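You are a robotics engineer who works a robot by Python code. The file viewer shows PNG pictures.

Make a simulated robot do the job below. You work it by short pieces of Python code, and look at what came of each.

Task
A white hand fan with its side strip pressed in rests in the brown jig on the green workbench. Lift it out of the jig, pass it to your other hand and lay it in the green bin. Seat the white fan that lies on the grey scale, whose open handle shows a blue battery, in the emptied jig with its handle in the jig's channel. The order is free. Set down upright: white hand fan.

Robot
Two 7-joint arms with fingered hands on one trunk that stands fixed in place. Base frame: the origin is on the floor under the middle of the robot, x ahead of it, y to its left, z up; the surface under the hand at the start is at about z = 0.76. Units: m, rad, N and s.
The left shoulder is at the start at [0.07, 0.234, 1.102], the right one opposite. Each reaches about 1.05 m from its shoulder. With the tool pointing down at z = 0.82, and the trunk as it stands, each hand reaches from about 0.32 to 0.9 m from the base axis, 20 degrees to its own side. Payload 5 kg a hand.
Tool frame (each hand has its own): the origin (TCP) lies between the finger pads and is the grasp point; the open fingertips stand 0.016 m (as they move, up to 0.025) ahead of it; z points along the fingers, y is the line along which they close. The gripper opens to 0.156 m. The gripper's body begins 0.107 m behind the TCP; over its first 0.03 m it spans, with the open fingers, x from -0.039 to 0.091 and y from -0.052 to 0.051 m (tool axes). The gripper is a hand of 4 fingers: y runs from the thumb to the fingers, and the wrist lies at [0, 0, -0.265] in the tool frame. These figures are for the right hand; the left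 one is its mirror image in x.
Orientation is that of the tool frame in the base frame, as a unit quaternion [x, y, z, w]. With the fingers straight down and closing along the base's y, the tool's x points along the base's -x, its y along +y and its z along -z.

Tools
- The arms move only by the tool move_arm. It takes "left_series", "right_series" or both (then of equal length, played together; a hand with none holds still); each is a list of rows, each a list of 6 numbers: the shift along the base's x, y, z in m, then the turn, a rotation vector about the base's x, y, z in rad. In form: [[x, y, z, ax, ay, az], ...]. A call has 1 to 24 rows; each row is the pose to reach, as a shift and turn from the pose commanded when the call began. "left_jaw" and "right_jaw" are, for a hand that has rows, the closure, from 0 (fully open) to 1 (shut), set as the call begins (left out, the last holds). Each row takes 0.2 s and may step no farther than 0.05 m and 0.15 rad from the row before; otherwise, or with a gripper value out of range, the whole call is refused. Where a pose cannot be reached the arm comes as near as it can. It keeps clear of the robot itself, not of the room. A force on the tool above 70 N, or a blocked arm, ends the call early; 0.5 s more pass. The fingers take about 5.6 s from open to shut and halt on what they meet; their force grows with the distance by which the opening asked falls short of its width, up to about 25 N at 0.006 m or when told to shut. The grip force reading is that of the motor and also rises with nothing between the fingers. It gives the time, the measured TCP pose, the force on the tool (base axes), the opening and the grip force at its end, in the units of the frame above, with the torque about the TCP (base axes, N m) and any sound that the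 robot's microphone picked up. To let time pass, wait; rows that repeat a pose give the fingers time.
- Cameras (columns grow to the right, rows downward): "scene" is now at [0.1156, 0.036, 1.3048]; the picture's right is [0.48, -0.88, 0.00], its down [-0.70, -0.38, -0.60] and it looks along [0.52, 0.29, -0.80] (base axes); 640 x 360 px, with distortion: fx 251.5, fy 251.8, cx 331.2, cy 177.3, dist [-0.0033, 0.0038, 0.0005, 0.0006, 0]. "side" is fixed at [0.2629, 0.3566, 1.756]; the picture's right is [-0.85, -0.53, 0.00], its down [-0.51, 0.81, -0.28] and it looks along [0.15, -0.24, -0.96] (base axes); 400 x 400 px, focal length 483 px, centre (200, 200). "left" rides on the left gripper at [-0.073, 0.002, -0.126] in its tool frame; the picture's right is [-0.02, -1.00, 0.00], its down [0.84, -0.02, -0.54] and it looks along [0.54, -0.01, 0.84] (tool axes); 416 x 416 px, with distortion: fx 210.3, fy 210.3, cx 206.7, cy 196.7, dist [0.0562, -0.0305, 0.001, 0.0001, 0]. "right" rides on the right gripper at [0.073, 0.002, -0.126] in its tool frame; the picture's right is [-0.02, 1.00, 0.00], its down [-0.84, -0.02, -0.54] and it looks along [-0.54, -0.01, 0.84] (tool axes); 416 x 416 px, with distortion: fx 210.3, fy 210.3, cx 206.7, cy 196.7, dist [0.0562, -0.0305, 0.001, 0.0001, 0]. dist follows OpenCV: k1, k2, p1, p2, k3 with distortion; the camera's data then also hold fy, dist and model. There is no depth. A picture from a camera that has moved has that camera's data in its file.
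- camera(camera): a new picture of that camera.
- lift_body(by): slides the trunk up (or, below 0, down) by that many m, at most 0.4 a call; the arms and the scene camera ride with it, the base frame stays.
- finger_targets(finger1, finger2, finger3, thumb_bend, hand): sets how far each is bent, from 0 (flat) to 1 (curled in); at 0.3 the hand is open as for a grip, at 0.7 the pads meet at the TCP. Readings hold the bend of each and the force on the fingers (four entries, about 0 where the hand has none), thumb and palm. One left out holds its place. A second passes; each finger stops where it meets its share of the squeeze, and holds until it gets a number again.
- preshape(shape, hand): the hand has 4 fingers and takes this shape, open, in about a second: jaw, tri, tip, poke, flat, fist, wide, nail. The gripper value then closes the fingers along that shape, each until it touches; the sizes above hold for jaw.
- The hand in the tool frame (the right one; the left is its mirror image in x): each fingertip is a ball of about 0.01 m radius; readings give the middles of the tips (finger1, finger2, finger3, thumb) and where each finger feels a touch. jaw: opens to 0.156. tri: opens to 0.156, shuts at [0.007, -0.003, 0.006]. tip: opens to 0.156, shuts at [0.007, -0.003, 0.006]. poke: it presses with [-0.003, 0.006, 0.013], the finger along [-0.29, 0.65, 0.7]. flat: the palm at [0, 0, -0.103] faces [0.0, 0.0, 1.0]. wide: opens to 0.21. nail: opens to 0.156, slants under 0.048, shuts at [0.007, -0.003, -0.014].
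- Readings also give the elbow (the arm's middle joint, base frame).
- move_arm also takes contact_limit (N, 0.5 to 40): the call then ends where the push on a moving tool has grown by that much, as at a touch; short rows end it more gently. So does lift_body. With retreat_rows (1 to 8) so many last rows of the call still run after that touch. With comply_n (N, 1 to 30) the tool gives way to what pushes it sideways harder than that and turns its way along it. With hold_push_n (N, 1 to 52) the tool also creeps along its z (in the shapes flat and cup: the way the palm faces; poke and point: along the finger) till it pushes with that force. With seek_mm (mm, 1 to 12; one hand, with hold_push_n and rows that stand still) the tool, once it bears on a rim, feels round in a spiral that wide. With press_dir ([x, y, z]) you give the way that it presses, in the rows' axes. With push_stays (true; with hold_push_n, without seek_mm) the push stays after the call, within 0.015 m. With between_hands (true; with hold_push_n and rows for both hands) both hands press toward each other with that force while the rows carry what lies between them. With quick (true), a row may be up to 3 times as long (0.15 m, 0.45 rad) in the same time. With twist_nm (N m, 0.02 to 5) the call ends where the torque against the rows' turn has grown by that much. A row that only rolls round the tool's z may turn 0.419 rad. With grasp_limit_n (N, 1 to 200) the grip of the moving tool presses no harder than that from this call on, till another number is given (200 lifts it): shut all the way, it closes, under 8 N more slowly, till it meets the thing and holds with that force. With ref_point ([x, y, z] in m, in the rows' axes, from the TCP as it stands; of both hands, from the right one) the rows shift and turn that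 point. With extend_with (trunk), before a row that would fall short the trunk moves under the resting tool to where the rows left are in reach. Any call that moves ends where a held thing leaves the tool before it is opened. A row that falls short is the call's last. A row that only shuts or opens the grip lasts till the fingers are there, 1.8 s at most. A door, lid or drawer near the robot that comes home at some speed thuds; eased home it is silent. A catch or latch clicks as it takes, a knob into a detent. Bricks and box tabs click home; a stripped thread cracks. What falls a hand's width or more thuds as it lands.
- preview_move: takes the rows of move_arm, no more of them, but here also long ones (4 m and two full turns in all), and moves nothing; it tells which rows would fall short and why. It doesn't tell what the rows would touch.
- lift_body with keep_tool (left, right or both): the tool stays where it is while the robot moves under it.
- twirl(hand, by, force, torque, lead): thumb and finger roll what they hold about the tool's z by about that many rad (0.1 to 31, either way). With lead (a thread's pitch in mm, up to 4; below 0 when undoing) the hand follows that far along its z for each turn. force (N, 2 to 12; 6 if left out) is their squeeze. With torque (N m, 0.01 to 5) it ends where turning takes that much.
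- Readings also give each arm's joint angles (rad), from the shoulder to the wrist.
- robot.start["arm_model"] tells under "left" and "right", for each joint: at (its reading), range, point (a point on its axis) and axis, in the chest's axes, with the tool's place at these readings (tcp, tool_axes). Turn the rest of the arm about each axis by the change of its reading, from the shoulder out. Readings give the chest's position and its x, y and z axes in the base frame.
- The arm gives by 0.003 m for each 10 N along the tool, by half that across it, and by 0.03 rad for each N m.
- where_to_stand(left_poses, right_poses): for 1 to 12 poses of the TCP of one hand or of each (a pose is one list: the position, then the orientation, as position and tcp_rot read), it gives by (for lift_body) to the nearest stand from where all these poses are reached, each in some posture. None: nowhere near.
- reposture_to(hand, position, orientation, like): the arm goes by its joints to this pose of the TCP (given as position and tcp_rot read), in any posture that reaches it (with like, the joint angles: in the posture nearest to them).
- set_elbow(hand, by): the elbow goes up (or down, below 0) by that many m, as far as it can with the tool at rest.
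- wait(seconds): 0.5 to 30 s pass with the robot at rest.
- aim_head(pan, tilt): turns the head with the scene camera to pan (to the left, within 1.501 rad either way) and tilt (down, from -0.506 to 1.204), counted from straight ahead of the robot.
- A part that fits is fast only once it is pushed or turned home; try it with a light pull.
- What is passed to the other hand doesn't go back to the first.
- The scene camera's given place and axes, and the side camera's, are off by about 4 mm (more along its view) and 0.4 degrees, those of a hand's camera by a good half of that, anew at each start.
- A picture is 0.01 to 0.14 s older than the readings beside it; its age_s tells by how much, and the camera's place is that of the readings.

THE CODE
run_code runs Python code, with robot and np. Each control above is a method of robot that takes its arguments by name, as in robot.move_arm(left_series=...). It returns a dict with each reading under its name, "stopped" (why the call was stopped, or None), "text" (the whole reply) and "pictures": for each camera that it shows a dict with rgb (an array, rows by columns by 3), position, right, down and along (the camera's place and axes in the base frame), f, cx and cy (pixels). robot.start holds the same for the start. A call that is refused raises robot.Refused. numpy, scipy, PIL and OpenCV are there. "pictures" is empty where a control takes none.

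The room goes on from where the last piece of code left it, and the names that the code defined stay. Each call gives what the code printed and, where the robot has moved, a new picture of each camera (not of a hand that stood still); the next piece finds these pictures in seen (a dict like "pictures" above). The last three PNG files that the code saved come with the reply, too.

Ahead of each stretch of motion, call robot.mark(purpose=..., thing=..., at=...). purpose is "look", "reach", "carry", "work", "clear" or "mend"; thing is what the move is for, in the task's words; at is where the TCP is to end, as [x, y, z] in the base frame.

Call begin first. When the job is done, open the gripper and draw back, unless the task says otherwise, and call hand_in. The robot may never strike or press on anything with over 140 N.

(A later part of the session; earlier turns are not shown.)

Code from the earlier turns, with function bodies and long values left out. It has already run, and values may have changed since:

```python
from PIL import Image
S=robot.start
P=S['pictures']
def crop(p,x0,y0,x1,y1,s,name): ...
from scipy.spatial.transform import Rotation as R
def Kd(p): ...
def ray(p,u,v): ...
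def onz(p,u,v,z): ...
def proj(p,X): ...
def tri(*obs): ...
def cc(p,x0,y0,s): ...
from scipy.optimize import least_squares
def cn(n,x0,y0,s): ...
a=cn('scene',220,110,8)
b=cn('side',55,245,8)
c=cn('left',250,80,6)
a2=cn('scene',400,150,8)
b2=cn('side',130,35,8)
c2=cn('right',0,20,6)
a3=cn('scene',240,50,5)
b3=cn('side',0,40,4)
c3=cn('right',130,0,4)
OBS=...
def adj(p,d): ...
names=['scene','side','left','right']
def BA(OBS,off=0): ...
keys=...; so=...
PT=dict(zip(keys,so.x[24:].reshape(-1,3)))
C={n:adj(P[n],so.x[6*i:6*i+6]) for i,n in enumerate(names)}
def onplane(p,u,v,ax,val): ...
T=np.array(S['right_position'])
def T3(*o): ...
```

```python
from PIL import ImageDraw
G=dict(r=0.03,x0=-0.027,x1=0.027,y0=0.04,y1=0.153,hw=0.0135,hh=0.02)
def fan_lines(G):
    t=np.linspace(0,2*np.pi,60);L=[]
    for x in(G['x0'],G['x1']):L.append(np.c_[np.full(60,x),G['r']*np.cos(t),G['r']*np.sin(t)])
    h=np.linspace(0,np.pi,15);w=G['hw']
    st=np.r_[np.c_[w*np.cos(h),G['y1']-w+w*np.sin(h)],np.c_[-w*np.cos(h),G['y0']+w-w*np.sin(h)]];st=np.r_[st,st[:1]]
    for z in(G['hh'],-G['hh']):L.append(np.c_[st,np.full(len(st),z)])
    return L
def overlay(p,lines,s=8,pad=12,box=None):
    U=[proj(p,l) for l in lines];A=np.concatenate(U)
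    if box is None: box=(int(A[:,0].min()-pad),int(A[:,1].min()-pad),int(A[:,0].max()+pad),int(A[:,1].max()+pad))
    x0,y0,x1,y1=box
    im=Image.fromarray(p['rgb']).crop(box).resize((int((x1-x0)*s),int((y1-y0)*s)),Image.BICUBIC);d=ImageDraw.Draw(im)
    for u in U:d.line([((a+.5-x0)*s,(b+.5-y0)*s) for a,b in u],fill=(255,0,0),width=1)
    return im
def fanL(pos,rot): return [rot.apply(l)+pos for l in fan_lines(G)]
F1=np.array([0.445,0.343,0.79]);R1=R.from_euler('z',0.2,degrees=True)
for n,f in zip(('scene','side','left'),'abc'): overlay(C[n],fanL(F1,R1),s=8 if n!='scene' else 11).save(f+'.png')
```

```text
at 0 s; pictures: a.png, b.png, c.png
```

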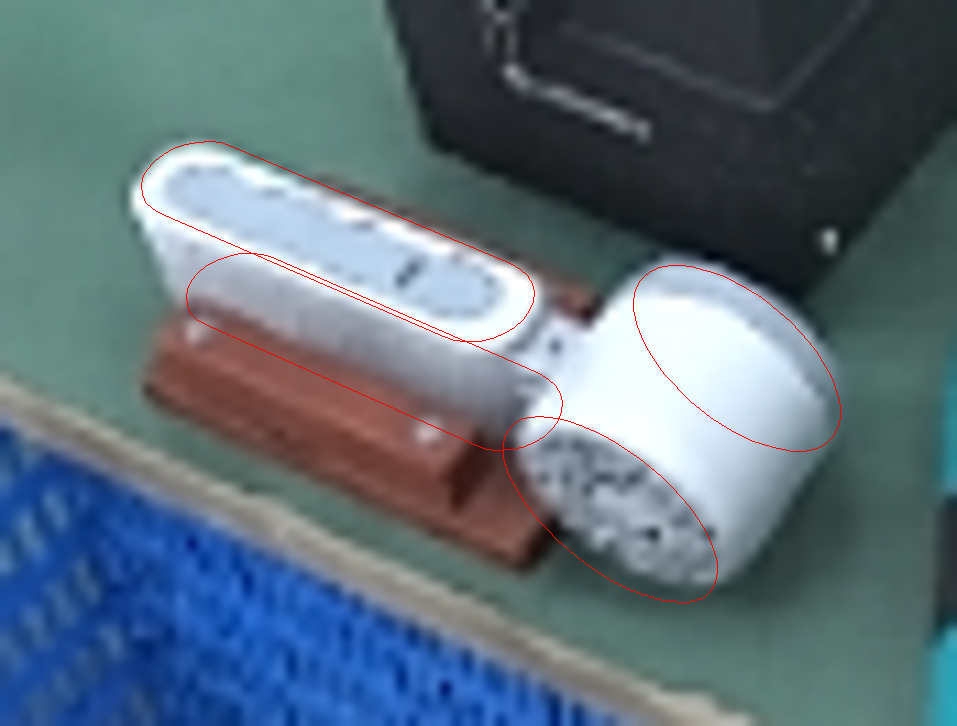

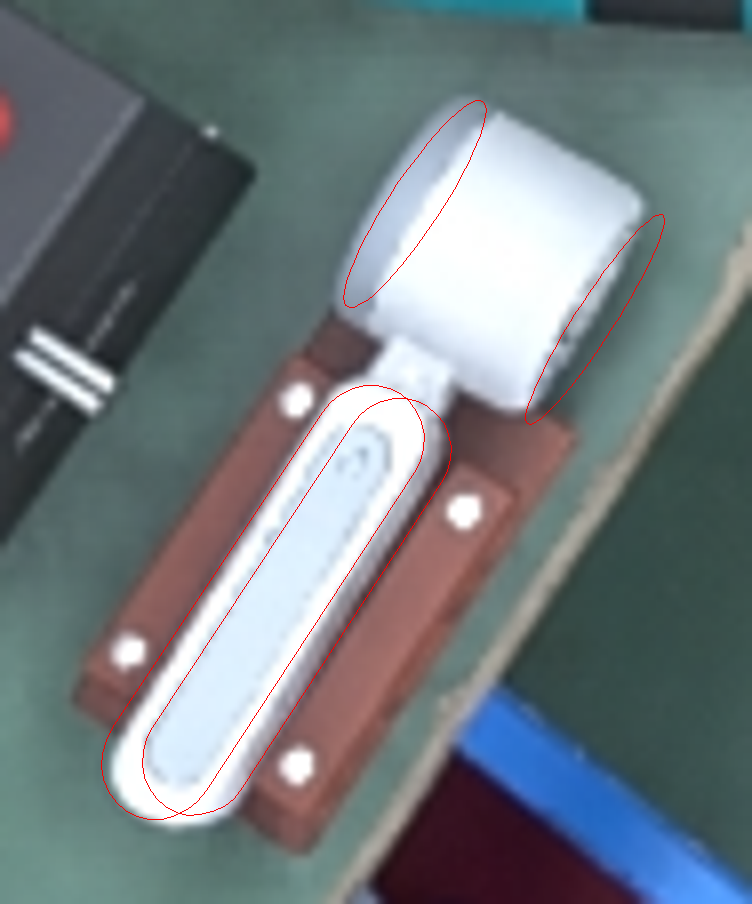

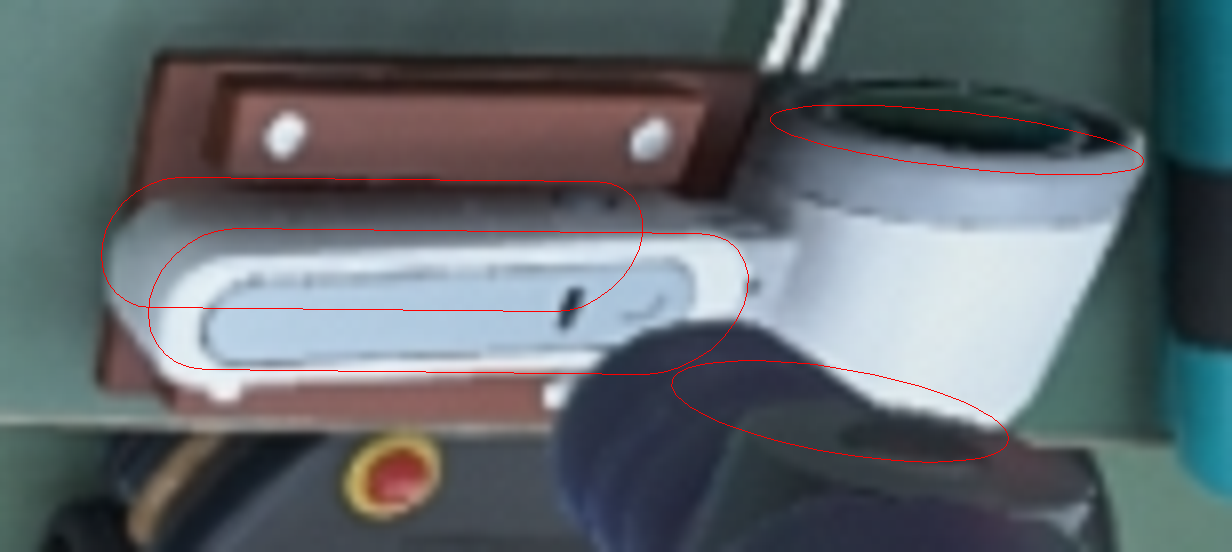

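```python
G.update(x0=-0.026,x1=0.026,hw=0.013)
F1=np.array([0.4485,0.343,0.7905]);R1=R.from_euler('z',2.6,degrees=True)
def hcat(ims):
    W=sum(i.width for i in ims);H=max(i.height for i in ims);o=Image.new('RGB',(W,H));x=0
    for i in ims:o.paste(i,(x,0));x+=i.width
    return o
hcat([overlay(C[n],fanL(F1,R1),s=6,pad=5) for n in('scene','side','left')]).save('a.png')
F2=np.array([0.5585,-0.139,0.8045]);R2=R.from_euler('x',-4,degrees=True)
hcat([overlay(C[n],fanL(F2,R2),s=9,pad=5) for n in('scene','side')]).save('b.png')
overlay(C['right'],fanL(F2,R2),s=7).save('c.png')
```

```text
at 0 s; pictures: a.png, b.png, c.png
```

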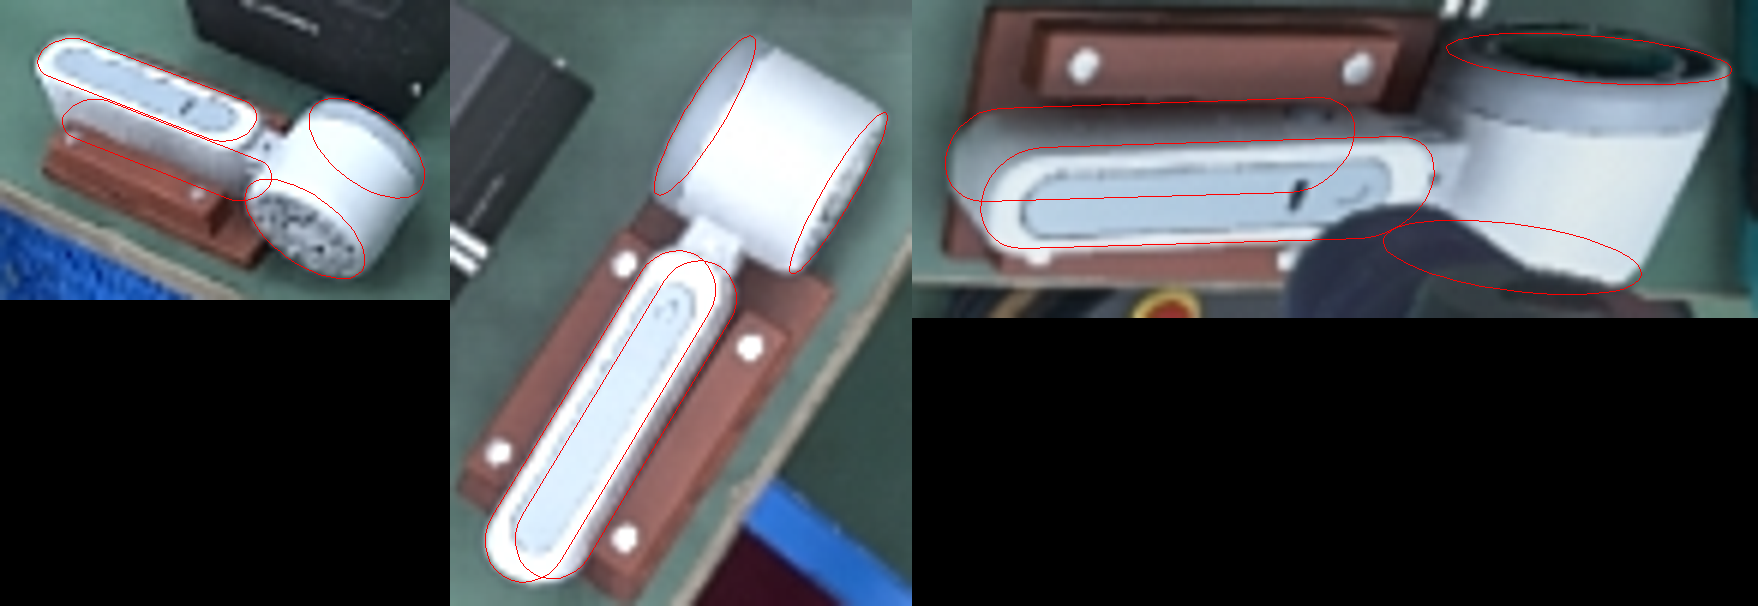

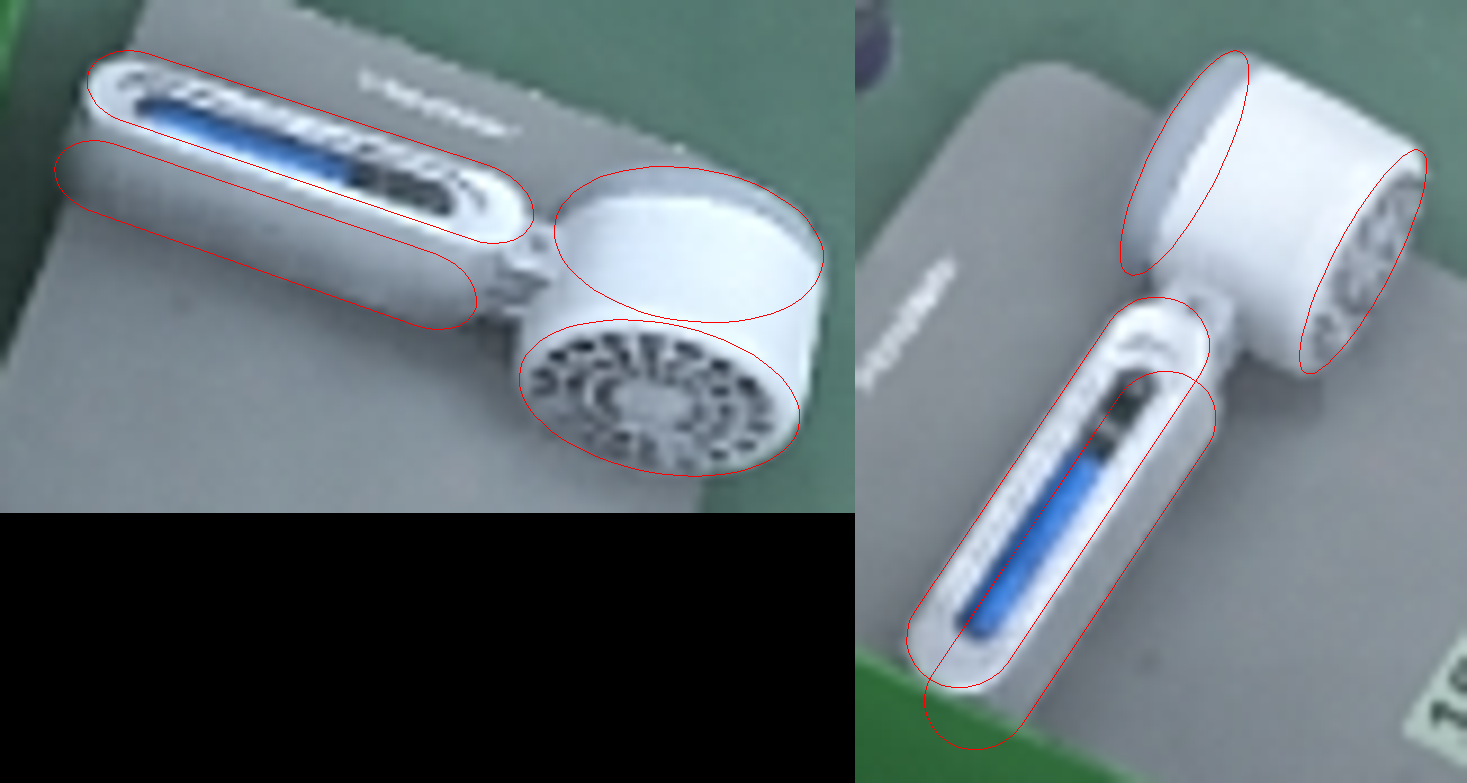

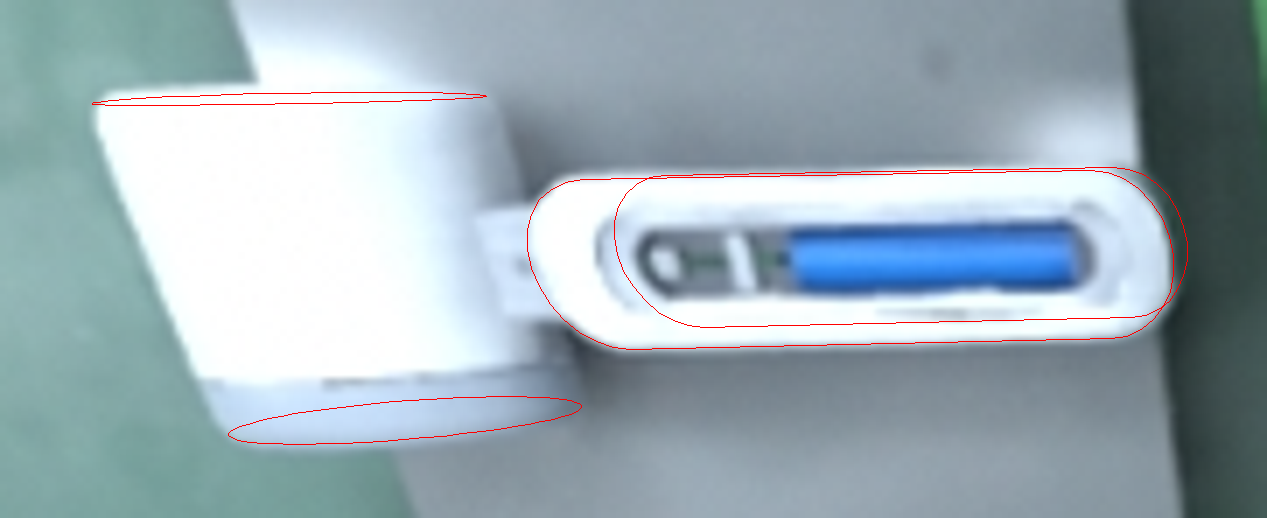

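```python
from scipy.special import comb
R0=R.from_quat([0,1,0,0])
def Rx(d):return R.from_euler('x',d,degrees=True)
def Ry(d):return R.from_euler('y',d,degrees=True)
def Rz(d):return R.from_euler('z',d,degrees=True)
CMD={h:(np.array(S[h+'_position']),R.from_quat(S[h+'_tcp_rot'])) for h in('left','right')}
def ease(n,a=0.3,b=0.3):
    t=(np.arange(400)+.5)/400;v=np.minimum(1,np.minimum(t/max(a,1e-6),(1-t)/max(b,1e-6)));s=np.r_[0,np.cumsum(v)];s/=s[-1]
    return np.interp(np.arange(1,n+1)/n,np.linspace(0,1,401),s)
def path(start,ctrl,rot,n,rs=(0,1),a=0.3,b=0.3):
    pts=np.array([start[0]]+list(ctrl));m=len(pts)-1
    t=np.linspace(0,1,300);B=sum(comb(m,i)*(t**i*(1-t)**(m-i))[:,None]*pts[i] for i in range(m+1))
    L=np.r_[0,np.cumsum(np.linalg.norm(np.diff(B,axis=0),axis=1)+1e-12)];L/=L[-1]
    rv=(rot*start[1].inv()).as_rotvec();out=[]
    for s in ease(n,a,b):
        p=np.array([np.interp(s,L,B[:,k]) for k in range(3)])
        u=np.clip((s-rs[0])/(rs[1]-rs[0]),0,1)
        out.append((p,R.from_rotvec(rv*u)*start[1]))
    return out
def rows(h,poses):
    p0,r0=CMD[h];return [[float(x) for x in np.r_[p-p0,(r*r0.inv()).as_rotvec()]] for p,r in poses]
def steps(rw):
    A=np.r_[np.zeros((1,6)),rw];D=np.diff(A,axis=0);return np.linalg.norm(D[:,:3],axis=1).max(),np.linalg.norm(D[:,3:],axis=1).max()
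def meas(r,h):return np.array(r[h+'_position']),R.from_quat(r[h+'_tcp_rot'])
def go(left=None,right=None,**kw):
    global last
    if left is not None:kw['left_series']=rows('left',left)
    if right is not None:kw['right_series']=rows('right',right)
    last=r=robot.move_arm(**kw)
    for h,ps in(('left',left),('right',right)):
        if ps is not None:
            CMD[h]=ps[-1] if not r['stopped'] else meas(r,h)
            p,q=meas(r,h);print(h,'err',p-ps[-1][0],(q*ps[-1][1].inv()).as_rotvec())
    return r
GR=Rx(20)*Rz(90)*R0     # right hand on the head, in the fan's frame
GL=Rz(90)*R0            # left hand on the handle
rg=R1*GR; zt=rg.apply([0,0,1])
pg=F1-0.013*zt
pre=pg+np.array([0,-0.035,0.10])
reach=path(CMD['right'],[[0.52,0.17,1.0],pre+[0,-0.03,0.08],pre],rg,16,rs=(0,0.92),a=.2,b=.25)
print(steps(rows('right',reach)))
print(robot.preview_move(right_series=rows('right',reach+[(pg,rg)]))['text'])
FH=np.array([0.46,0.25,0.935])
ph=FH-0.013*GR.apply([0,0,1]);pl=FH+[0,0.105,0.012]
pb=np.array([0.534,0.115,0.80]);rb=Rz(-90+5.8)*GL
print(robot.preview_move(right_series=rows('right',[(pre,rg),(pg,rg),(pg+[0,0,.05],rg),(ph,GR),(ph,GR),(ph+[0,-.1,.08],GR),(F2+[0,-.04,.12],R2*GR),(F2+[0,-.04,.12],R2*GR),(F2+[0,-.004,.012],R2*GR)]),
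  left_series=rows('left',[CMD['left']]*3+[(pl+[0,0.03,0.06],GL),(pl,GL),(pl,GL),(pb+[0,0,.15],rb),(pb,rb),(pb,rb)]))['text'])
```

```text
(np.float64(0.026656495800609668), np.float64(0.14436854430485835))
every row is in reach
right fingertips at the last pose, as now bent (base frame): [[0.363, 0.317, 0.79], [0.361, 0.358, 0.805], [0.535, 0.366, 0.805], [0.537, 0.325, 0.79]]
every row is in reach
left fingertips at the last pose, as now bent (base frame): [[0.546, 0.204, 0.794], [0.502, 0.2, 0.794], [0.52, 0.025, 0.794], [0.563, 0.029, 0.794]]
right fingertips at the last pose, as now bent (base frame): [[0.472, -0.162, 0.805], [0.472, -0.12, 0.817], [0.646, -0.119, 0.817], [0.646, -0.162, 0.805]]
at 0 s; pictures: scene, side
```

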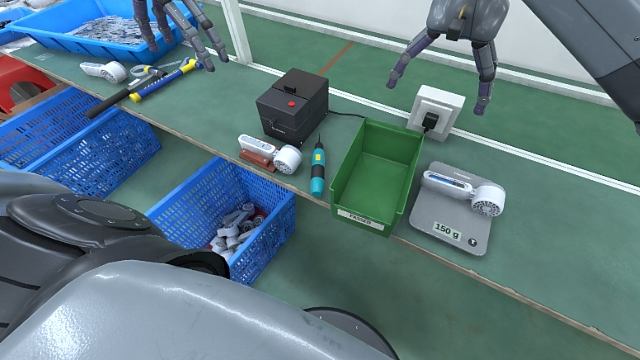

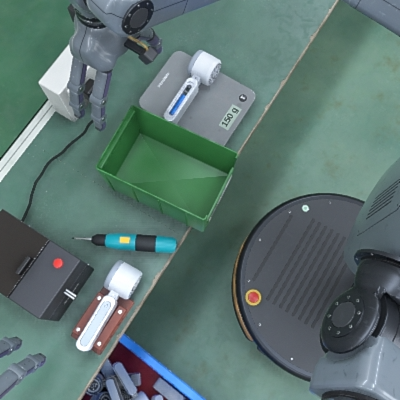

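```python
robot.mark(purpose="reach",thing="white hand fan in the brown jig",at=[float(x) for x in pg])
r=go(right=reach,right_jaw=0.54)
print(r['text'])
```

```text
right err [ 0.0002  0.0017 -0.0006] [ 0.0006 -0.0025  0.0015]
t: 3.6
left_position: [0.4691, 0.5961, 1.0124]
left_tcp_rot: [0.0, 1.0, 0.0, -0.001]
left_wrist_force: [-0.1, -0.6, 1.4]
left_ft_torque: [0.03, 0.0, 0.01]
left_width: 0.156
left_grasp_force: 0.0
left_shape: jaw
left_bend: [0.3, 0.3, 0.3, 0.3]
left_finger forces: [0.0, 0.0, 0.1, 0.0, 0.1, 0.0]
left_fingertips: [[-0.0223, 0.0881, 0.0057], [0.0219, 0.0879, 0.0066], [0.0214, -0.0879, 0.0061], [-0.0223, -0.0884, 0.0056]]
left_joint angles: [0.438, 1.944, -0.368, 1.541, -1.236, 1.672, -1.731]
left_elbow: [0.0475, 0.5674, 1.2231]
right_position: [0.4489, 0.3053, 0.9021]
right_tcp_rot: [0.713, -0.68, -0.125, -0.121]
right_wrist_force: [-0.4, 1.2, 1.1]
right_ft_torque: [0.07, 0.02, -0.03]
right_width: 0.0714
right_grasp_force: 0.1
right_shape: jaw
right_bend: [0.52, 0.52, 0.52, 0.51]
right_finger forces: [0.0, 0.0, 0.1, 0.0, 0.1, 0.1]
right_fingertips: [[0.0218, 0.0455, 0.0053], [-0.022, 0.0448, 0.0065], [-0.0222, -0.0447, 0.0067], [0.0216, -0.0462, 0.0063]]
right_joint angles: [1.45, 0.031, -1.391, 1.782, 1.447, -1.419, -1.459]
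right_elbow: [0.4191, -0.209, 1.068]
right joints allow a turn about the tool's z of: [4.538, -1.396]
trunk travel left (down, up): [-0.488, 0.452]
chest position: [-0.0, -0.0011, 1.1045]
chest axes: [[1.0, 0.0, -0.0001], [0.0, 1.0, -0.0003], [0.0001, 0.0003, 1.0]]
head pan, tilt: [0.499, 0.932]
at 4 s; pictures: scene, right, side
```

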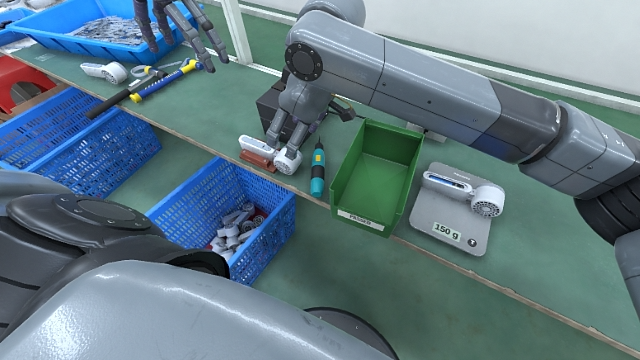

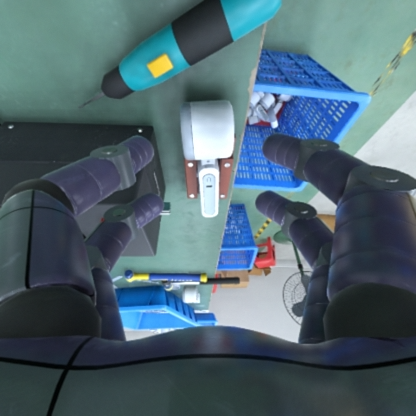

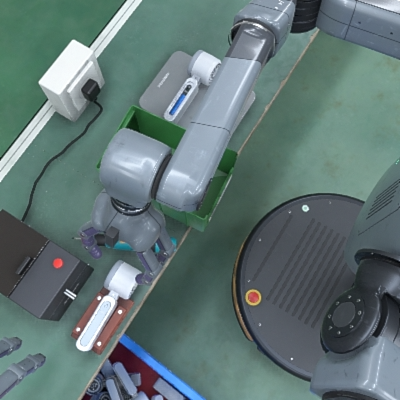

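```python
DC={n:so.x[6*i:6*i+6] for i,n in enumerate(names)}
def camR(p):return np.stack([p['right'],p['down'],p['along']],1)
def fix(n,p):
    M=camR(p)@camR(P[n]).T;d=DC[n];return adj(p,np.r_[M@d[:3],M@d[3:]])
def cross(X,s=0.002):return [np.array([X-e*s,X+e*s]) for e in np.eye(3)]
P1=dict(seen);r1=r
pr=fix('right',seen['right'])
scr=sum([cross(PT[k]) for k in PT if k.startswith('scr')],[])
overlay(pr,fanL(F1,R1)+scr,s=7).save('a.png')
crop(seen['right'],0,110,416,330,3.5,'b.png')
crop(seen['side'],60,170,190,300,7,'c.png')
```

```text
at 4 s; pictures: a.png, b.png, c.png
```

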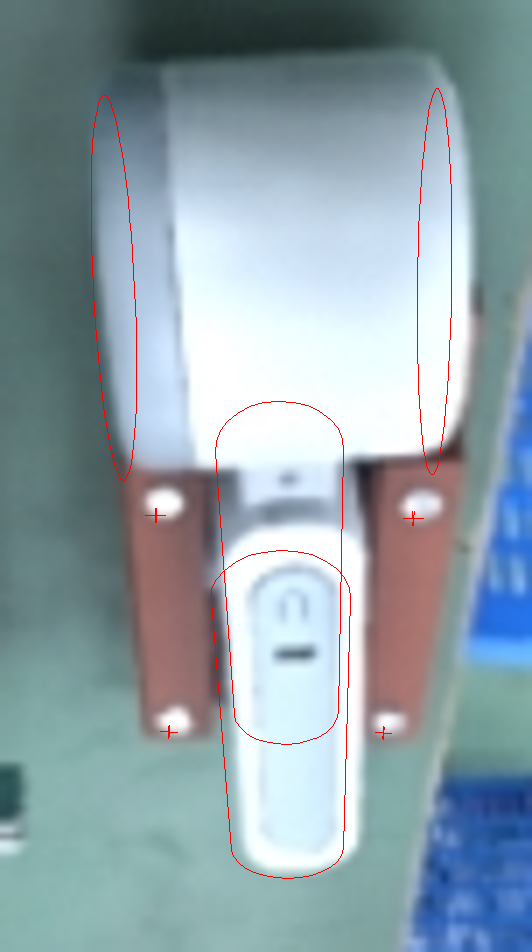

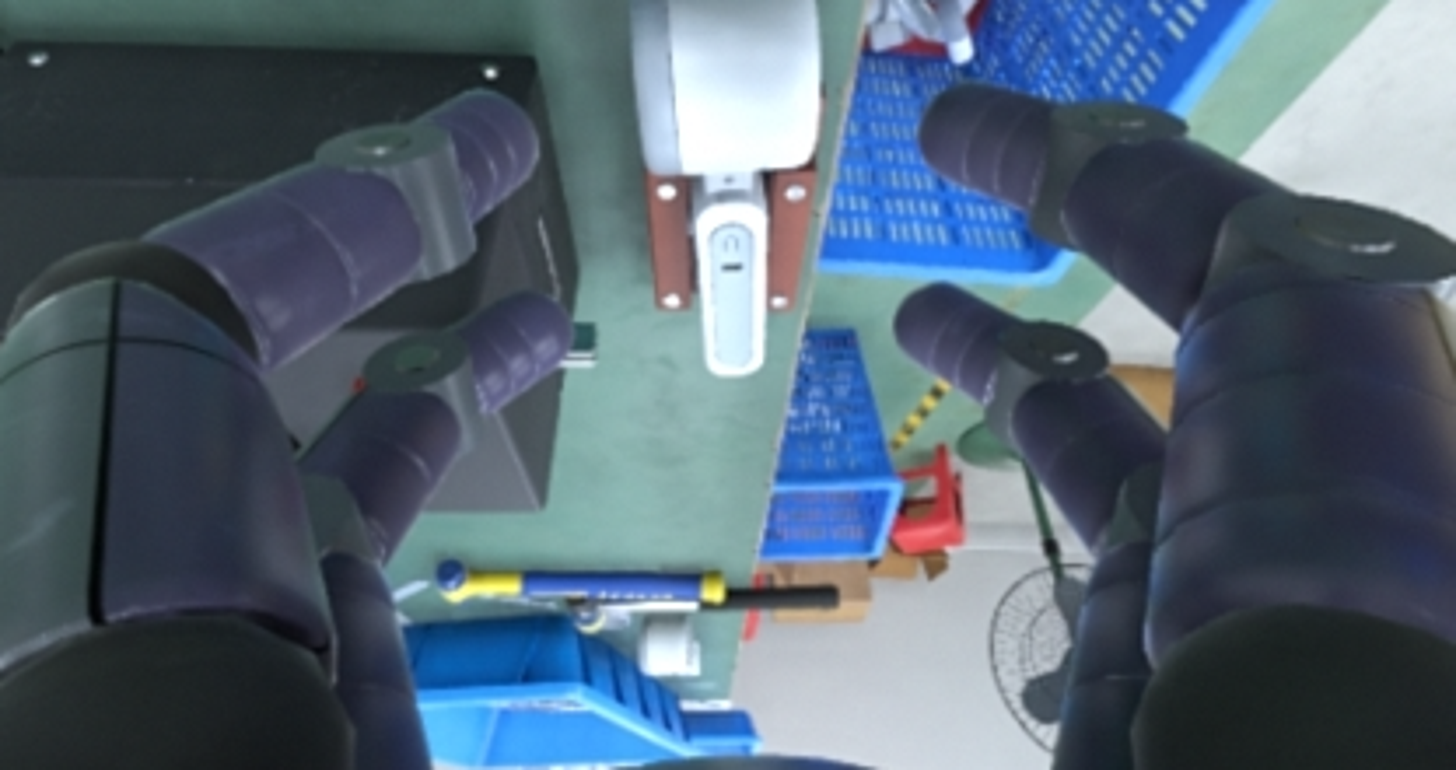

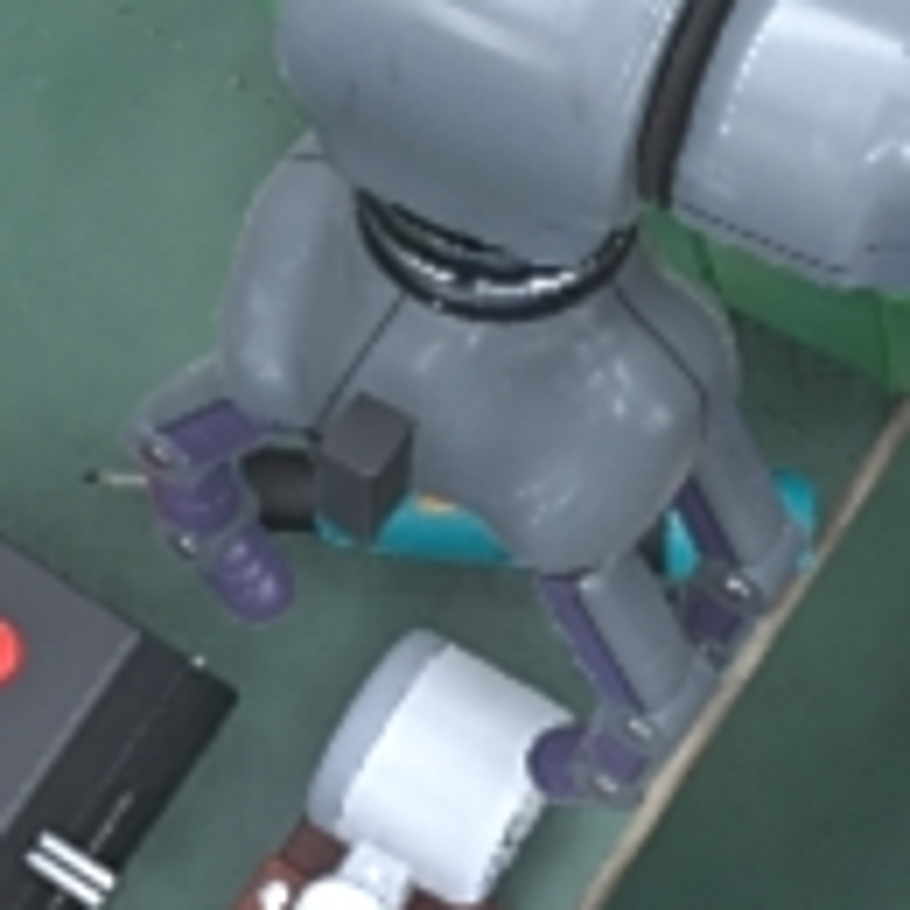

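```python
pt,rt=meas(r1,'right')
def intool(p,pose,u,v,x):
    o,d=ray(p,u,v);o=pose[1].inv().apply(o-pose[0]);d=pose[1].inv().apply(d);return o+d*(x-o[0])/d[0]
k=cc(pr,0,110,3.5)
for nm,uv,x in[('j3-',(380,146),.032),('j3+',(1118,120),.032),('j2+',(1345,233),.033),('tip+',(968,128),.022),('tip-',(490,137),.022),('j3-b',(415,358),-.012),('j3+b',(1052,350),-.012),('j2- ball',(135,345),.022)]:
    print(nm,intool(pr,(pt,rt),*k(*uv)[1:],x))
U=np.concatenate([proj(pr,l) for l in fanL(F1,R1)+scr]);ox,oy=int(U[:,0].min()-12),int(U[:,1].min()-12)
e=cn('r1',ox,oy,7);e2=cn('r1',0,110,3.5)
VIEW={n:(n,P[n]) for n in names};VIEW['r1']=('right',P1['right'])
O2={k:list(v) for k,v in OBS.items()}
O2['scr_f-'].append(e(163,502));O2['scr_n-'].append(e(422,504));O2['scr_f+'].append(e(173,720));O2['scr_n+'].append(e(387,722))
O2['strip-'].append(e(292,567));O2['strip+'].append(e(297,853));O2['boxscrew'].append(e2(490,71))
O2['usb']=[a(345,287),c(446,339),e(295,654)]
O2['neckdot1']=[a(450,340),c(582,323),e(290,478)]
O2['box_n+'].append(e2(543,511));O2['box_n-'].append(e2(478,330))
del O2['sock_n-']
def viewcam(n,D):
    cam,p=VIEW[n];M=camR(p)@camR(P[cam]).T;d=D[cam];return adj(p,np.r_[M@d[:3],M@d[3:]])
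def BA2(OBS):
    keys=list(OBS)
    X0=np.array([tri(*[(VIEW[n][1],u,v) for n,u,v in OBS[k]])[0] for k in keys])
    def res(x):
        D={n:x[6*i:6*i+6] for i,n in enumerate(names)};C={n:viewcam(n,D) for n in VIEW}
        X=x[24:].reshape(-1,3);r=[]
        for k,Xk in zip(keys,X):
            for n,u,v in OBS[k]: r+=list((proj(C[n],Xk)[0]-[u,v])/0.4)
        for i,n in enumerate(names):
            s=1 if i<2 else .55
            r+=list(x[6*i:6*i+3]/(0.003*s))+list(x[6*i+3:6*i+6]/(0.005*s))
        return np.array(r)
    so=least_squares(res,np.r_[np.zeros(24),X0.ravel()],loss='soft_l1',x_scale=0.003)
    return {n:so.x[6*i:6*i+6] for i,n in enumerate(names)},dict(zip(keys,so.x[24:].reshape(-1,3))),so.cost
PT0=PT
DC,PT,cost=BA2(O2);print(cost,DC)
for k in PT:print(k,PT[k],PT[k]-PT0.get(k,PT[k]))
C={n:viewcam(n,DC) for n in VIEW}
F1=np.array([0.4485,0.343,0.7905])+np.mean([PT[k]-PT0[k] for k in PT if k.startswith('scr')],0);print(F1)
hcat([overlay(C[n],fanL(F1,R1),s=6,pad=8) for n in('scene','side','r1')]).save('a.png')
overlay(C['left'],fanL(F1,R1),s=6,pad=8).save('b.png')
```

```text
j3- [ 0.032  -0.056  -0.0094]
j3+ [ 0.032   0.0659 -0.0046]
j2+ [ 0.033   0.0727 -0.0474]
tip+ [0.022  0.0499 0.0211]
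tip- [ 0.022  -0.0483  0.0217]
j3-b [-0.012  -0.0617 -0.0084]
j3+b [-0.012   0.063  -0.0095]
j2- ball [ 0.022  -0.073  -0.0501]
30.50835850198735 {'scene': array([ 0.0017, -0.0001, -0.0064, -0.0069, -0.0012, -0.006 ]), 'side': array([-0.0028,  0.0011,  0.0018,  0.0017,  0.0026, -0.0009]), 'left': array([-0.0001, -0.0003, -0.0006,  0.0009, -0.0009, -0.0017]), 'right': array([ 0.0008, -0.0032,  0.0007,  0.0017, -0.0005,  0.0041])}
scr_n+ [0.4202 0.4688 0.7842] [ 0.0006 -0.0007 -0.0021]
scr_n- [0.42   0.3973 0.7845] [ 0.0003 -0.0011 -0.0021]
scr_f+ [0.4708 0.4682 0.7848] [ 0.0007 -0.0008 -0.0022]
scr_f- [0.471  0.3972 0.7851] [ 0.0005 -0.001  -0.0019]
strip+ [0.4412 0.4848 0.8112] [ 0.0006 -0.0008 -0.0024]
strip- [0.4469 0.3914 0.8074] [-0.0003 -0.001  -0.0014]
batt+ [ 0.559  -0.0055  0.8071] [ 0.0008 -0.0023 -0.0014]
batt- [ 0.5591 -0.0571  0.8109] [ 0.0009 -0.0025 -0.0014]
neckdot2 [ 0.5592 -0.1051  0.8131] [ 0.0009 -0.0027 -0.0015]
T [ 0.4547 -0.1382  0.7725] [ 0.0006 -0.0029 -0.0018]
logo [ 0.6315 -0.0816  0.7732] [ 0.0012 -0.0025 -0.0015]
bin_f+ [0.5978 0.1945 0.8796] [ 0.0007 -0.0015 -0.0011]
bin_f- [0.6136 0.0477 0.8782] [ 0.0009 -0.0021 -0.0011]
bin_n+ [0.3648 0.1719 0.8818] [-0.     -0.0015 -0.0014]
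bin_n- [0.3812 0.0246 0.8778] [ 0.0001 -0.002  -0.0014]
binfl_f- [0.6072 0.0532 0.7594] [ 0.0009 -0.002  -0.0013]
binfl_f+ [0.5924 0.1872 0.7606] [ 0.0006 -0.0015 -0.0012]
red [0.5477 0.382  0.8871] [ 0.0005 -0.0009 -0.0013]
box_n- [0.5157 0.3551 0.8814] [-0.0033 -0.0025  0.001 ]
box_n+ [0.5182 0.4777 0.8822] [ 0.0006 -0.0004 -0.0003]
box_f- [0.6976 0.3556 0.8825] [ 0.001  -0.0011 -0.0011]
yellow [0.4919 0.2746 0.7916] [ 0.0005 -0.0013 -0.0016]
drvtip [0.5924 0.3277 0.7701] [ 0.0004 -0.0013 -0.0007]
sock_n+ [0.7499 0.1081 0.8836] [ 0.0011 -0.0018 -0.0006]
sock_f+ [0.8005 0.1082 0.8845] [ 0.0012 -0.0017 -0.0006]
sock_f- [ 0.7982 -0.0113  0.8864] [ 0.0013 -0.002  -0.0007]
boxscrew [0.5317 0.3544 0.7706] [ 0.0015 -0.0012 -0.0027]
usb [0.4446 0.4149 0.8087] [0. 0. 0.]
neckdot1 [0.4468 0.3763 0.7999] [0. 0. 0.]
[0.449  0.3421 0.7885]
at 4 s; pictures: a.png, b.png
```

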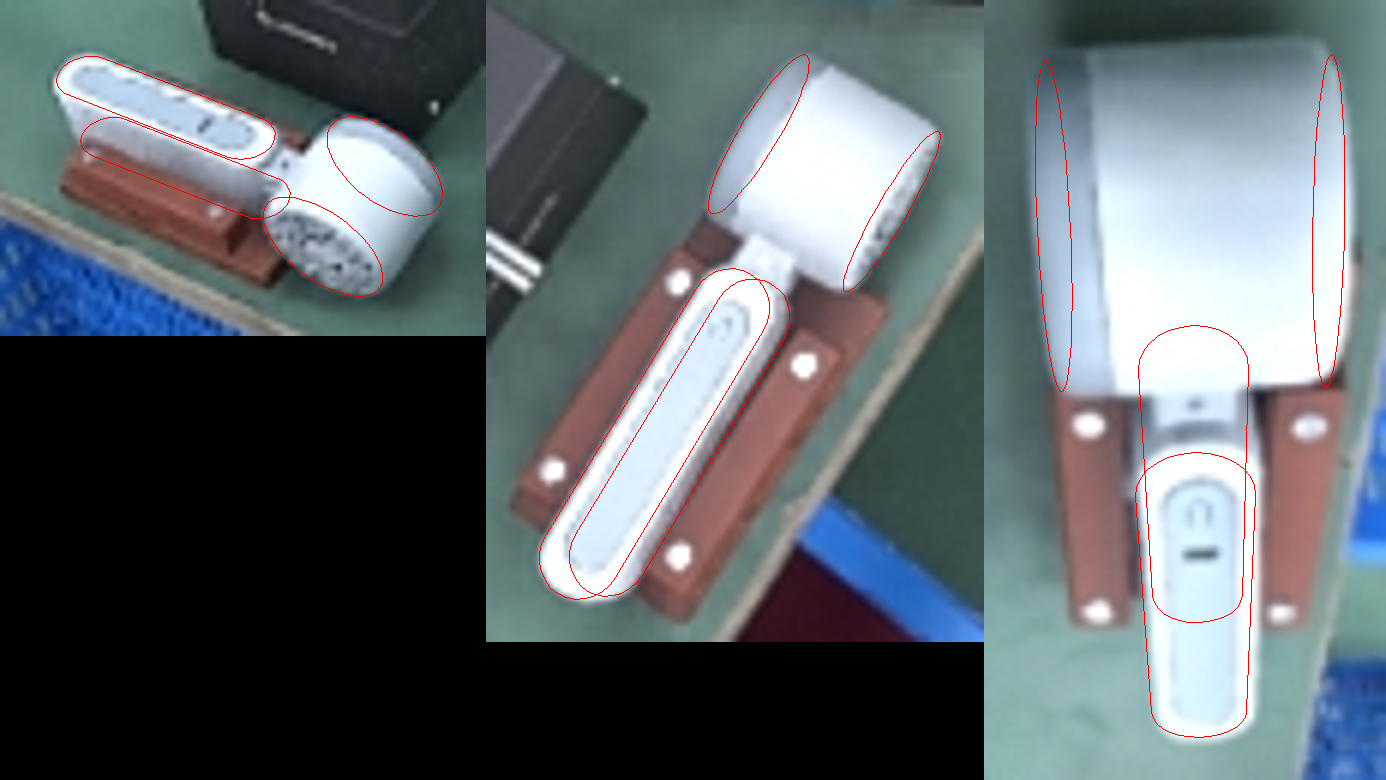

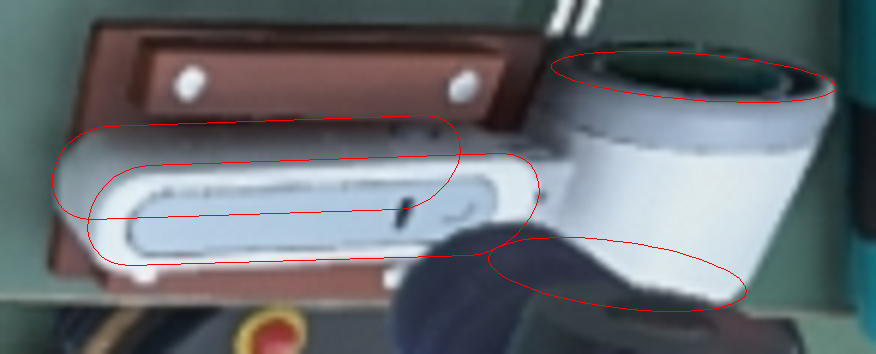

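```python
ps=fix('side',P1['side']);k=cc(ps,60,170,7)
for nm,uv,x in[('j2-',(155,452),-.034),('j2+',(637,727),-.034),('j3-',(185,543),-.033),('j3+',(605,783),-.033),('j2+b',(737,586),.010),('tip-',(260,585),-.022),('tip+',(562,762),-.022)]:
    print(nm,intool(ps,(pt,rt),*k(*uv)[1:],x))
F1=np.array([0.4487,0.341,0.789]);G.update(x0=-0.027,x1=0.027,y1=0.155)
# box edges
for nm,o in [('box bottom corner',[b(312,195),e2(533,57)]),('box top corner',[a(590,45),b(198,122),e2(478,330)]),('box top corner2',[a(590,45),b(198,122)])]:
    print(nm,tri(*[(C[n],u,v) for n,u,v in o]))
print(onz(C['r1'],*e2(533,57)[1:],0.759),onz(C['side'],*b(312,195)[1:],0.759),onz(C['r1'],*e2(10,42)[1:],0.759))
drvA=onz(C['side'],*b3(700,820)[1:],0.777);drvB=onz(C['side'],*b3(425,802)[1:],0.775);print(drvA,drvB)
def finger_pts(op):
    t=op/2+0.01;d=t-0.0455
    J=np.array([[t,0.006],[0.060+0.86*d,-0.013],[0.067+0.52*d,-0.053],[0.036,-0.118]]);rad=[.010,.0115,.013,.016]
    s=np.linspace(0,3,46);Y=np.interp(s,range(4),J[:,0]);Z=np.interp(s,range(4),J[:,1]);Rr=np.interp(s,range(4),rad)
    return np.concatenate([np.c_[np.full(46,x),sg*Y,Z] for x in(-.022,.022) for sg in(1,-1)]),np.tile(Rr,4)
def dseg(X,A,B):
    t=np.clip((X-A)@(B-A)/((B-A)@(B-A)),0,1);return np.linalg.norm(X-A-t[:,None]*(B-A),axis=1)
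def dbox(X,lo,hi):return np.linalg.norm(np.maximum(0,np.maximum(np.array(lo)-X,X-np.array(hi))),axis=1)
def clear(p,q,op):
    X,rr=finger_pts(op);X=q.apply(X)+p
    cam=q.apply([[0.091,0,-0.107],[0.091,0,-0.15]])+p
    return np.r_[(dbox(X,[.518,.356,.7],[.7,.478,.883])-rr).min(),(dseg(X,drvA,drvB)-rr-0.018).min(),(X[:,2]-rr).min()-0.759,dbox(cam,[.36,.02,.7],[.61,.183,.882]).min()]
for op in(0.071,0.064):
  for th in(20,25,30,35,40):
    for yaw in(2.6,0):
        q=Rz(yaw)*Rx(th)*Rz(90)*R0;p=F1+[0,0,0.002]-0.006*q.apply([0,0,1])
        print(op,th,yaw,clear(p,q,op))
```

```text
j2- [-0.034  -0.0664 -0.0597]
j2+ [-0.034   0.067  -0.0598]
j3- [-0.033  -0.0597 -0.0184]
j3+ [-0.033   0.0614 -0.0192]
j2+b [ 0.01    0.0684 -0.0604]
tip- [-0.022  -0.0454  0.0074]
tip+ [-0.022   0.0447  0.0094]
box bottom corner (array([0.5189, 0.3564, 0.7588]), array([0., 0.]))
box top corner (array([0.5176, 0.3569, 0.8801]), array([0.0002, 0.0015, 0.0016]))
box top corner2 (array([0.519 , 0.3571, 0.8791]), array([0.0006, 0.0006]))
[0.5189 0.3563 0.759 ] [0.5188 0.3564 0.759 ] [0.7006 0.3561 0.759 ]
[0.4018 0.2272 0.777 ] [0.5278 0.2943 0.775 ]
0.071 20 2.6 [-0.0044  0.0088  0.0145  0.0311]
0.071 20 0 [-0.0032  0.0074  0.0145  0.0311]
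0.071 25 2.6 [-0.0027  0.0068  0.0127  0.0154]
0.071 25 0 [-0.0018  0.0054  0.0127  0.0153]
0.071 30 2.6 [-0.0015  0.0048  0.011   0.0014]
0.071 30 0 [-0.0007  0.0034  0.011   0.0012]
0.071 35 2.6 [-0.0005  0.003   0.0094  0.    ]
0.071 35 0 [0.0007 0.0015 0.0094 0.    ]
0.071 40 2.6 [0.0007 0.001  0.0079 0.    ]
0.071 40 0 [ 0.0024 -0.0004  0.0079  0.    ]
0.064 20 2.6 [-0.0025  0.0098  0.0145  0.0311]
0.064 20 0 [-0.0011  0.0085  0.0145  0.0311]
0.064 25 2.6 [-0.0004  0.0078  0.0127  0.0154]
0.064 25 0 [0.0007 0.0064 0.0127 0.0153]
0.064 30 2.6 [0.0011 0.0058 0.011  0.0014]
0.064 30 0 [0.002  0.0044 0.011  0.0012]
0.064 35 2.6 [0.0023 0.004  0.0094 0.    ]
0.064 35 0 [0.0031 0.0026 0.0094 0.    ]
0.064 40 2.6 [0.0033 0.0018 0.0079 0.    ]
0.064 40 0 [0.0046 0.0006 0.0079 0.    ]
at 4 s; pictures: none, as the robot has not moved
```

```python
def finger_pts(op):
    t=op/2+0.01;d=t-0.0455
    J=np.array([[t,0.006],[0.0605+0.8*d,-0.019],[0.067+0.47*d,-0.060],[0.036,-0.118]]);rad=[.010,.0115,.013,.016]
    s=np.linspace(0,3,46);Y=np.interp(s,range(4),J[:,0]);Z=np.interp(s,range(4),J[:,1]);Rr=np.interp(s,range(4),rad)
    return np.concatenate([np.c_[np.full(46,x),sg*Y,Z] for x in(-.022,.022) for sg in(1,-1)]),np.tile(Rr,4)
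for op in(0.066,0.052):
  for th in(25,28,30):
    for phi in(0,3,5,7):
        q=Rz(2.2)*Ry(-phi)*Rx(th)*Rz(90)*R0;p=F1+[-0.0005,-0.001,0.001]-0.006*q.apply([0,0,1])
        print(op,th,phi,np.min([clear(p+s*np.array([0,-0.2,1]),q,op) for s in np.linspace(0,.1,21)],0))
```

```text
0.066 25 0 [0.0009 0.0075 0.0117 0.014 ]
0.066 25 3 [0.0026 0.0094 0.0095 0.0137]
0.066 25 5 [0.0039 0.0105 0.008  0.0134]
0.066 25 7 [0.0052 0.0117 0.0065 0.0131]
0.066 28 0 [0.0016 0.0062 0.0107 0.0046]
0.066 28 3 [0.0033 0.0082 0.0084 0.0044]
0.066 28 5 [0.0044 0.0095 0.007  0.0042]
0.066 28 7 [0.0057 0.0107 0.0055 0.0039]
0.066 30 0 [0.0022 0.0053 0.01   0.0003]
0.066 30 3 [0.0037 0.0074 0.0078 0.0001]
0.066 30 5 [0.0049 0.0088 0.0063 0.    ]
0.066 30 7 [0.0061 0.01   0.0048 0.    ]
0.052 25 0 [0.0052 0.0094 0.0117 0.014 ]
0.052 25 3 [0.0073 0.0112 0.0098 0.0137]
0.052 25 5 [0.0087 0.0123 0.0086 0.0134]
0.052 25 7 [0.0102 0.0134 0.0074 0.0131]
0.052 28 0 [0.0064 0.0081 0.0107 0.0046]
0.052 28 3 [0.0083 0.01   0.0088 0.0044]
0.052 28 5 [0.0096 0.0112 0.0076 0.0042]
0.052 28 7 [0.0109 0.0123 0.0064 0.0039]
0.052 30 0 [0.0071 0.0071 0.01   0.0003]
0.052 30 3 [0.0088 0.0091 0.0081 0.0001]
0.052 30 5 [0.0101 0.0104 0.0069 0.    ]
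0.052 30 7 [0.0114 0.0116 0.0057 0.    ]
at 4 s; pictures: none, as the robot has not moved
```

```python
GR=Ry(-3)*Rx(26)*Rz(90)*R0
rg=Rz(2.4)*GR
pg=F1+[-0.0008,-0.0005,0.001]-0.006*rg.apply([0,0,1])
robot.mark(purpose="reach",thing="white hand fan in the brown jig",at=[float(x) for x in pg])
down=path(CMD['right'],[pg+[-0.002,-0.008,0.045],pg],rg,10,rs=(0,0.6),a=.2,b=.6)
print([clear(p,q,0.066) for p,q in down])
r=go(right=down,right_jaw=0.577)
def show(r,h):
    print(r['stopped'])
    print('\n'.join(l for l in r['text'].split('\n') if not l.startswith('left' if h=='right' else 'right' if h=='left' else '~') and not l.startswith(('chest a','head','trunk t'))))
show(r,'right')
```

```text
[array([0.0318, 0.0824, 0.1159, 0.0849]), array([0.0248, 0.0703, 0.102 , 0.0692]), array([0.017 , 0.0547, 0.0833, 0.0487]), array([0.0115, 0.0403, 0.0644, 0.0294]), array([0.0083, 0.0287, 0.0472, 0.0187]), array([0.0059, 0.021 , 0.0336, 0.0208]), array([0.0044, 0.0162, 0.0229, 0.0225]), array([0.0036, 0.0126, 0.0153, 0.0156]), array([0.003 , 0.0103, 0.0107, 0.012 ]), array([0.0029, 0.0096, 0.0091, 0.0109])]
right err [-0.001   0.0015  0.0011] [ 0.0017 -0.002   0.0051]
None
t: 6.1
right_position: [0.4467, 0.3394, 0.7965]
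right_tcp_rot: [0.709, -0.668, -0.145, -0.175]
right_wrist_force: [-1.1, -0.2, 0.1]
right_ft_torque: [0.02, -0.03, -0.03]
right_width: 0.0659
right_grasp_force: 0.0
right_shape: jaw
right_bend: [0.53, 0.53, 0.54, 0.53]
right_finger forces: [0.1, 0.0, 0.9, 0.0, 0.0, 0.0]
right_fingertips: [[0.0221, 0.0437, 0.0058], [-0.0219, 0.043, 0.0057], [-0.0219, -0.0415, 0.0059], [0.0218, -0.0417, 0.0064]]
right_touch: [-, -, [-0.0252, -0.0702, -0.026], -]
right_joint angles: [1.318, 0.03, -1.567, 1.772, 1.21, -1.169, -1.443]
right_elbow: [0.4091, -0.2095, 1.0155]
right joints allow a turn about the tool's z of: [4.363, -1.571]
chest position: [0.001, -0.0007, 1.102]
at 6 s; pictures: scene, right, side
```

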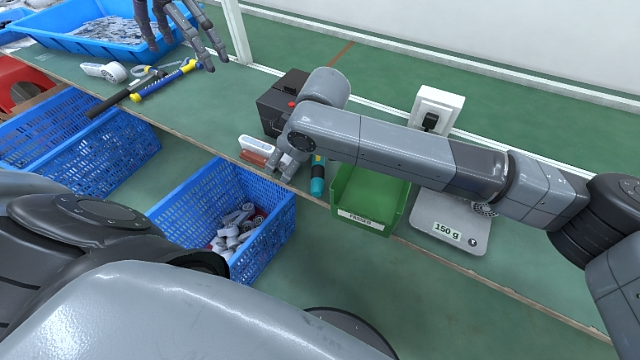

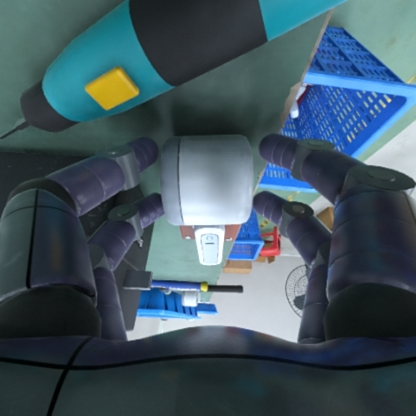

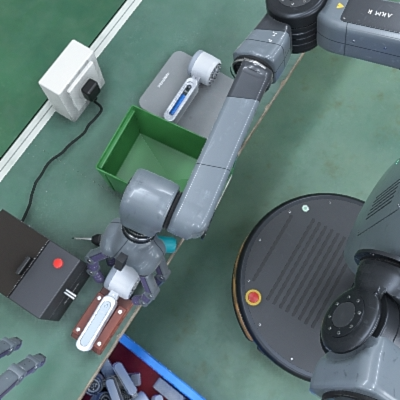

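```python
r2=r;P2=dict(seen);pt,rt=meas(r,'right')
print('touch',rt.apply([-0.0252,-0.0702,-0.026])+pt)
print(rt.apply(r['right_fingertips'])+pt-F1)
print(clear(pt,rt,0.066))
pr=fix('right',seen['right'])
tips=rt.apply(r['right_fingertips'])+pt
overlay(pr,fanL(F1,R1)+sum([cross(t) for t in tips],[]),s=5,pad=30).save('a.png')
overlay(fix('side',seen['side']),fanL(F1,R1)+sum([cross(t) for t in tips],[]),s=7,pad=25).save('b.png')
```

```text
touch [0.5143 0.3538 0.8347]
[[-0.044  -0.0209 -0.0098]
 [-0.0462  0.0185  0.0097]
 [ 0.0381  0.0226  0.0141]
 [ 0.0412 -0.0164 -0.0055]]
[0.0032 0.0119 0.0101 0.0125]
at 6 s; pictures: a.png, b.png
```

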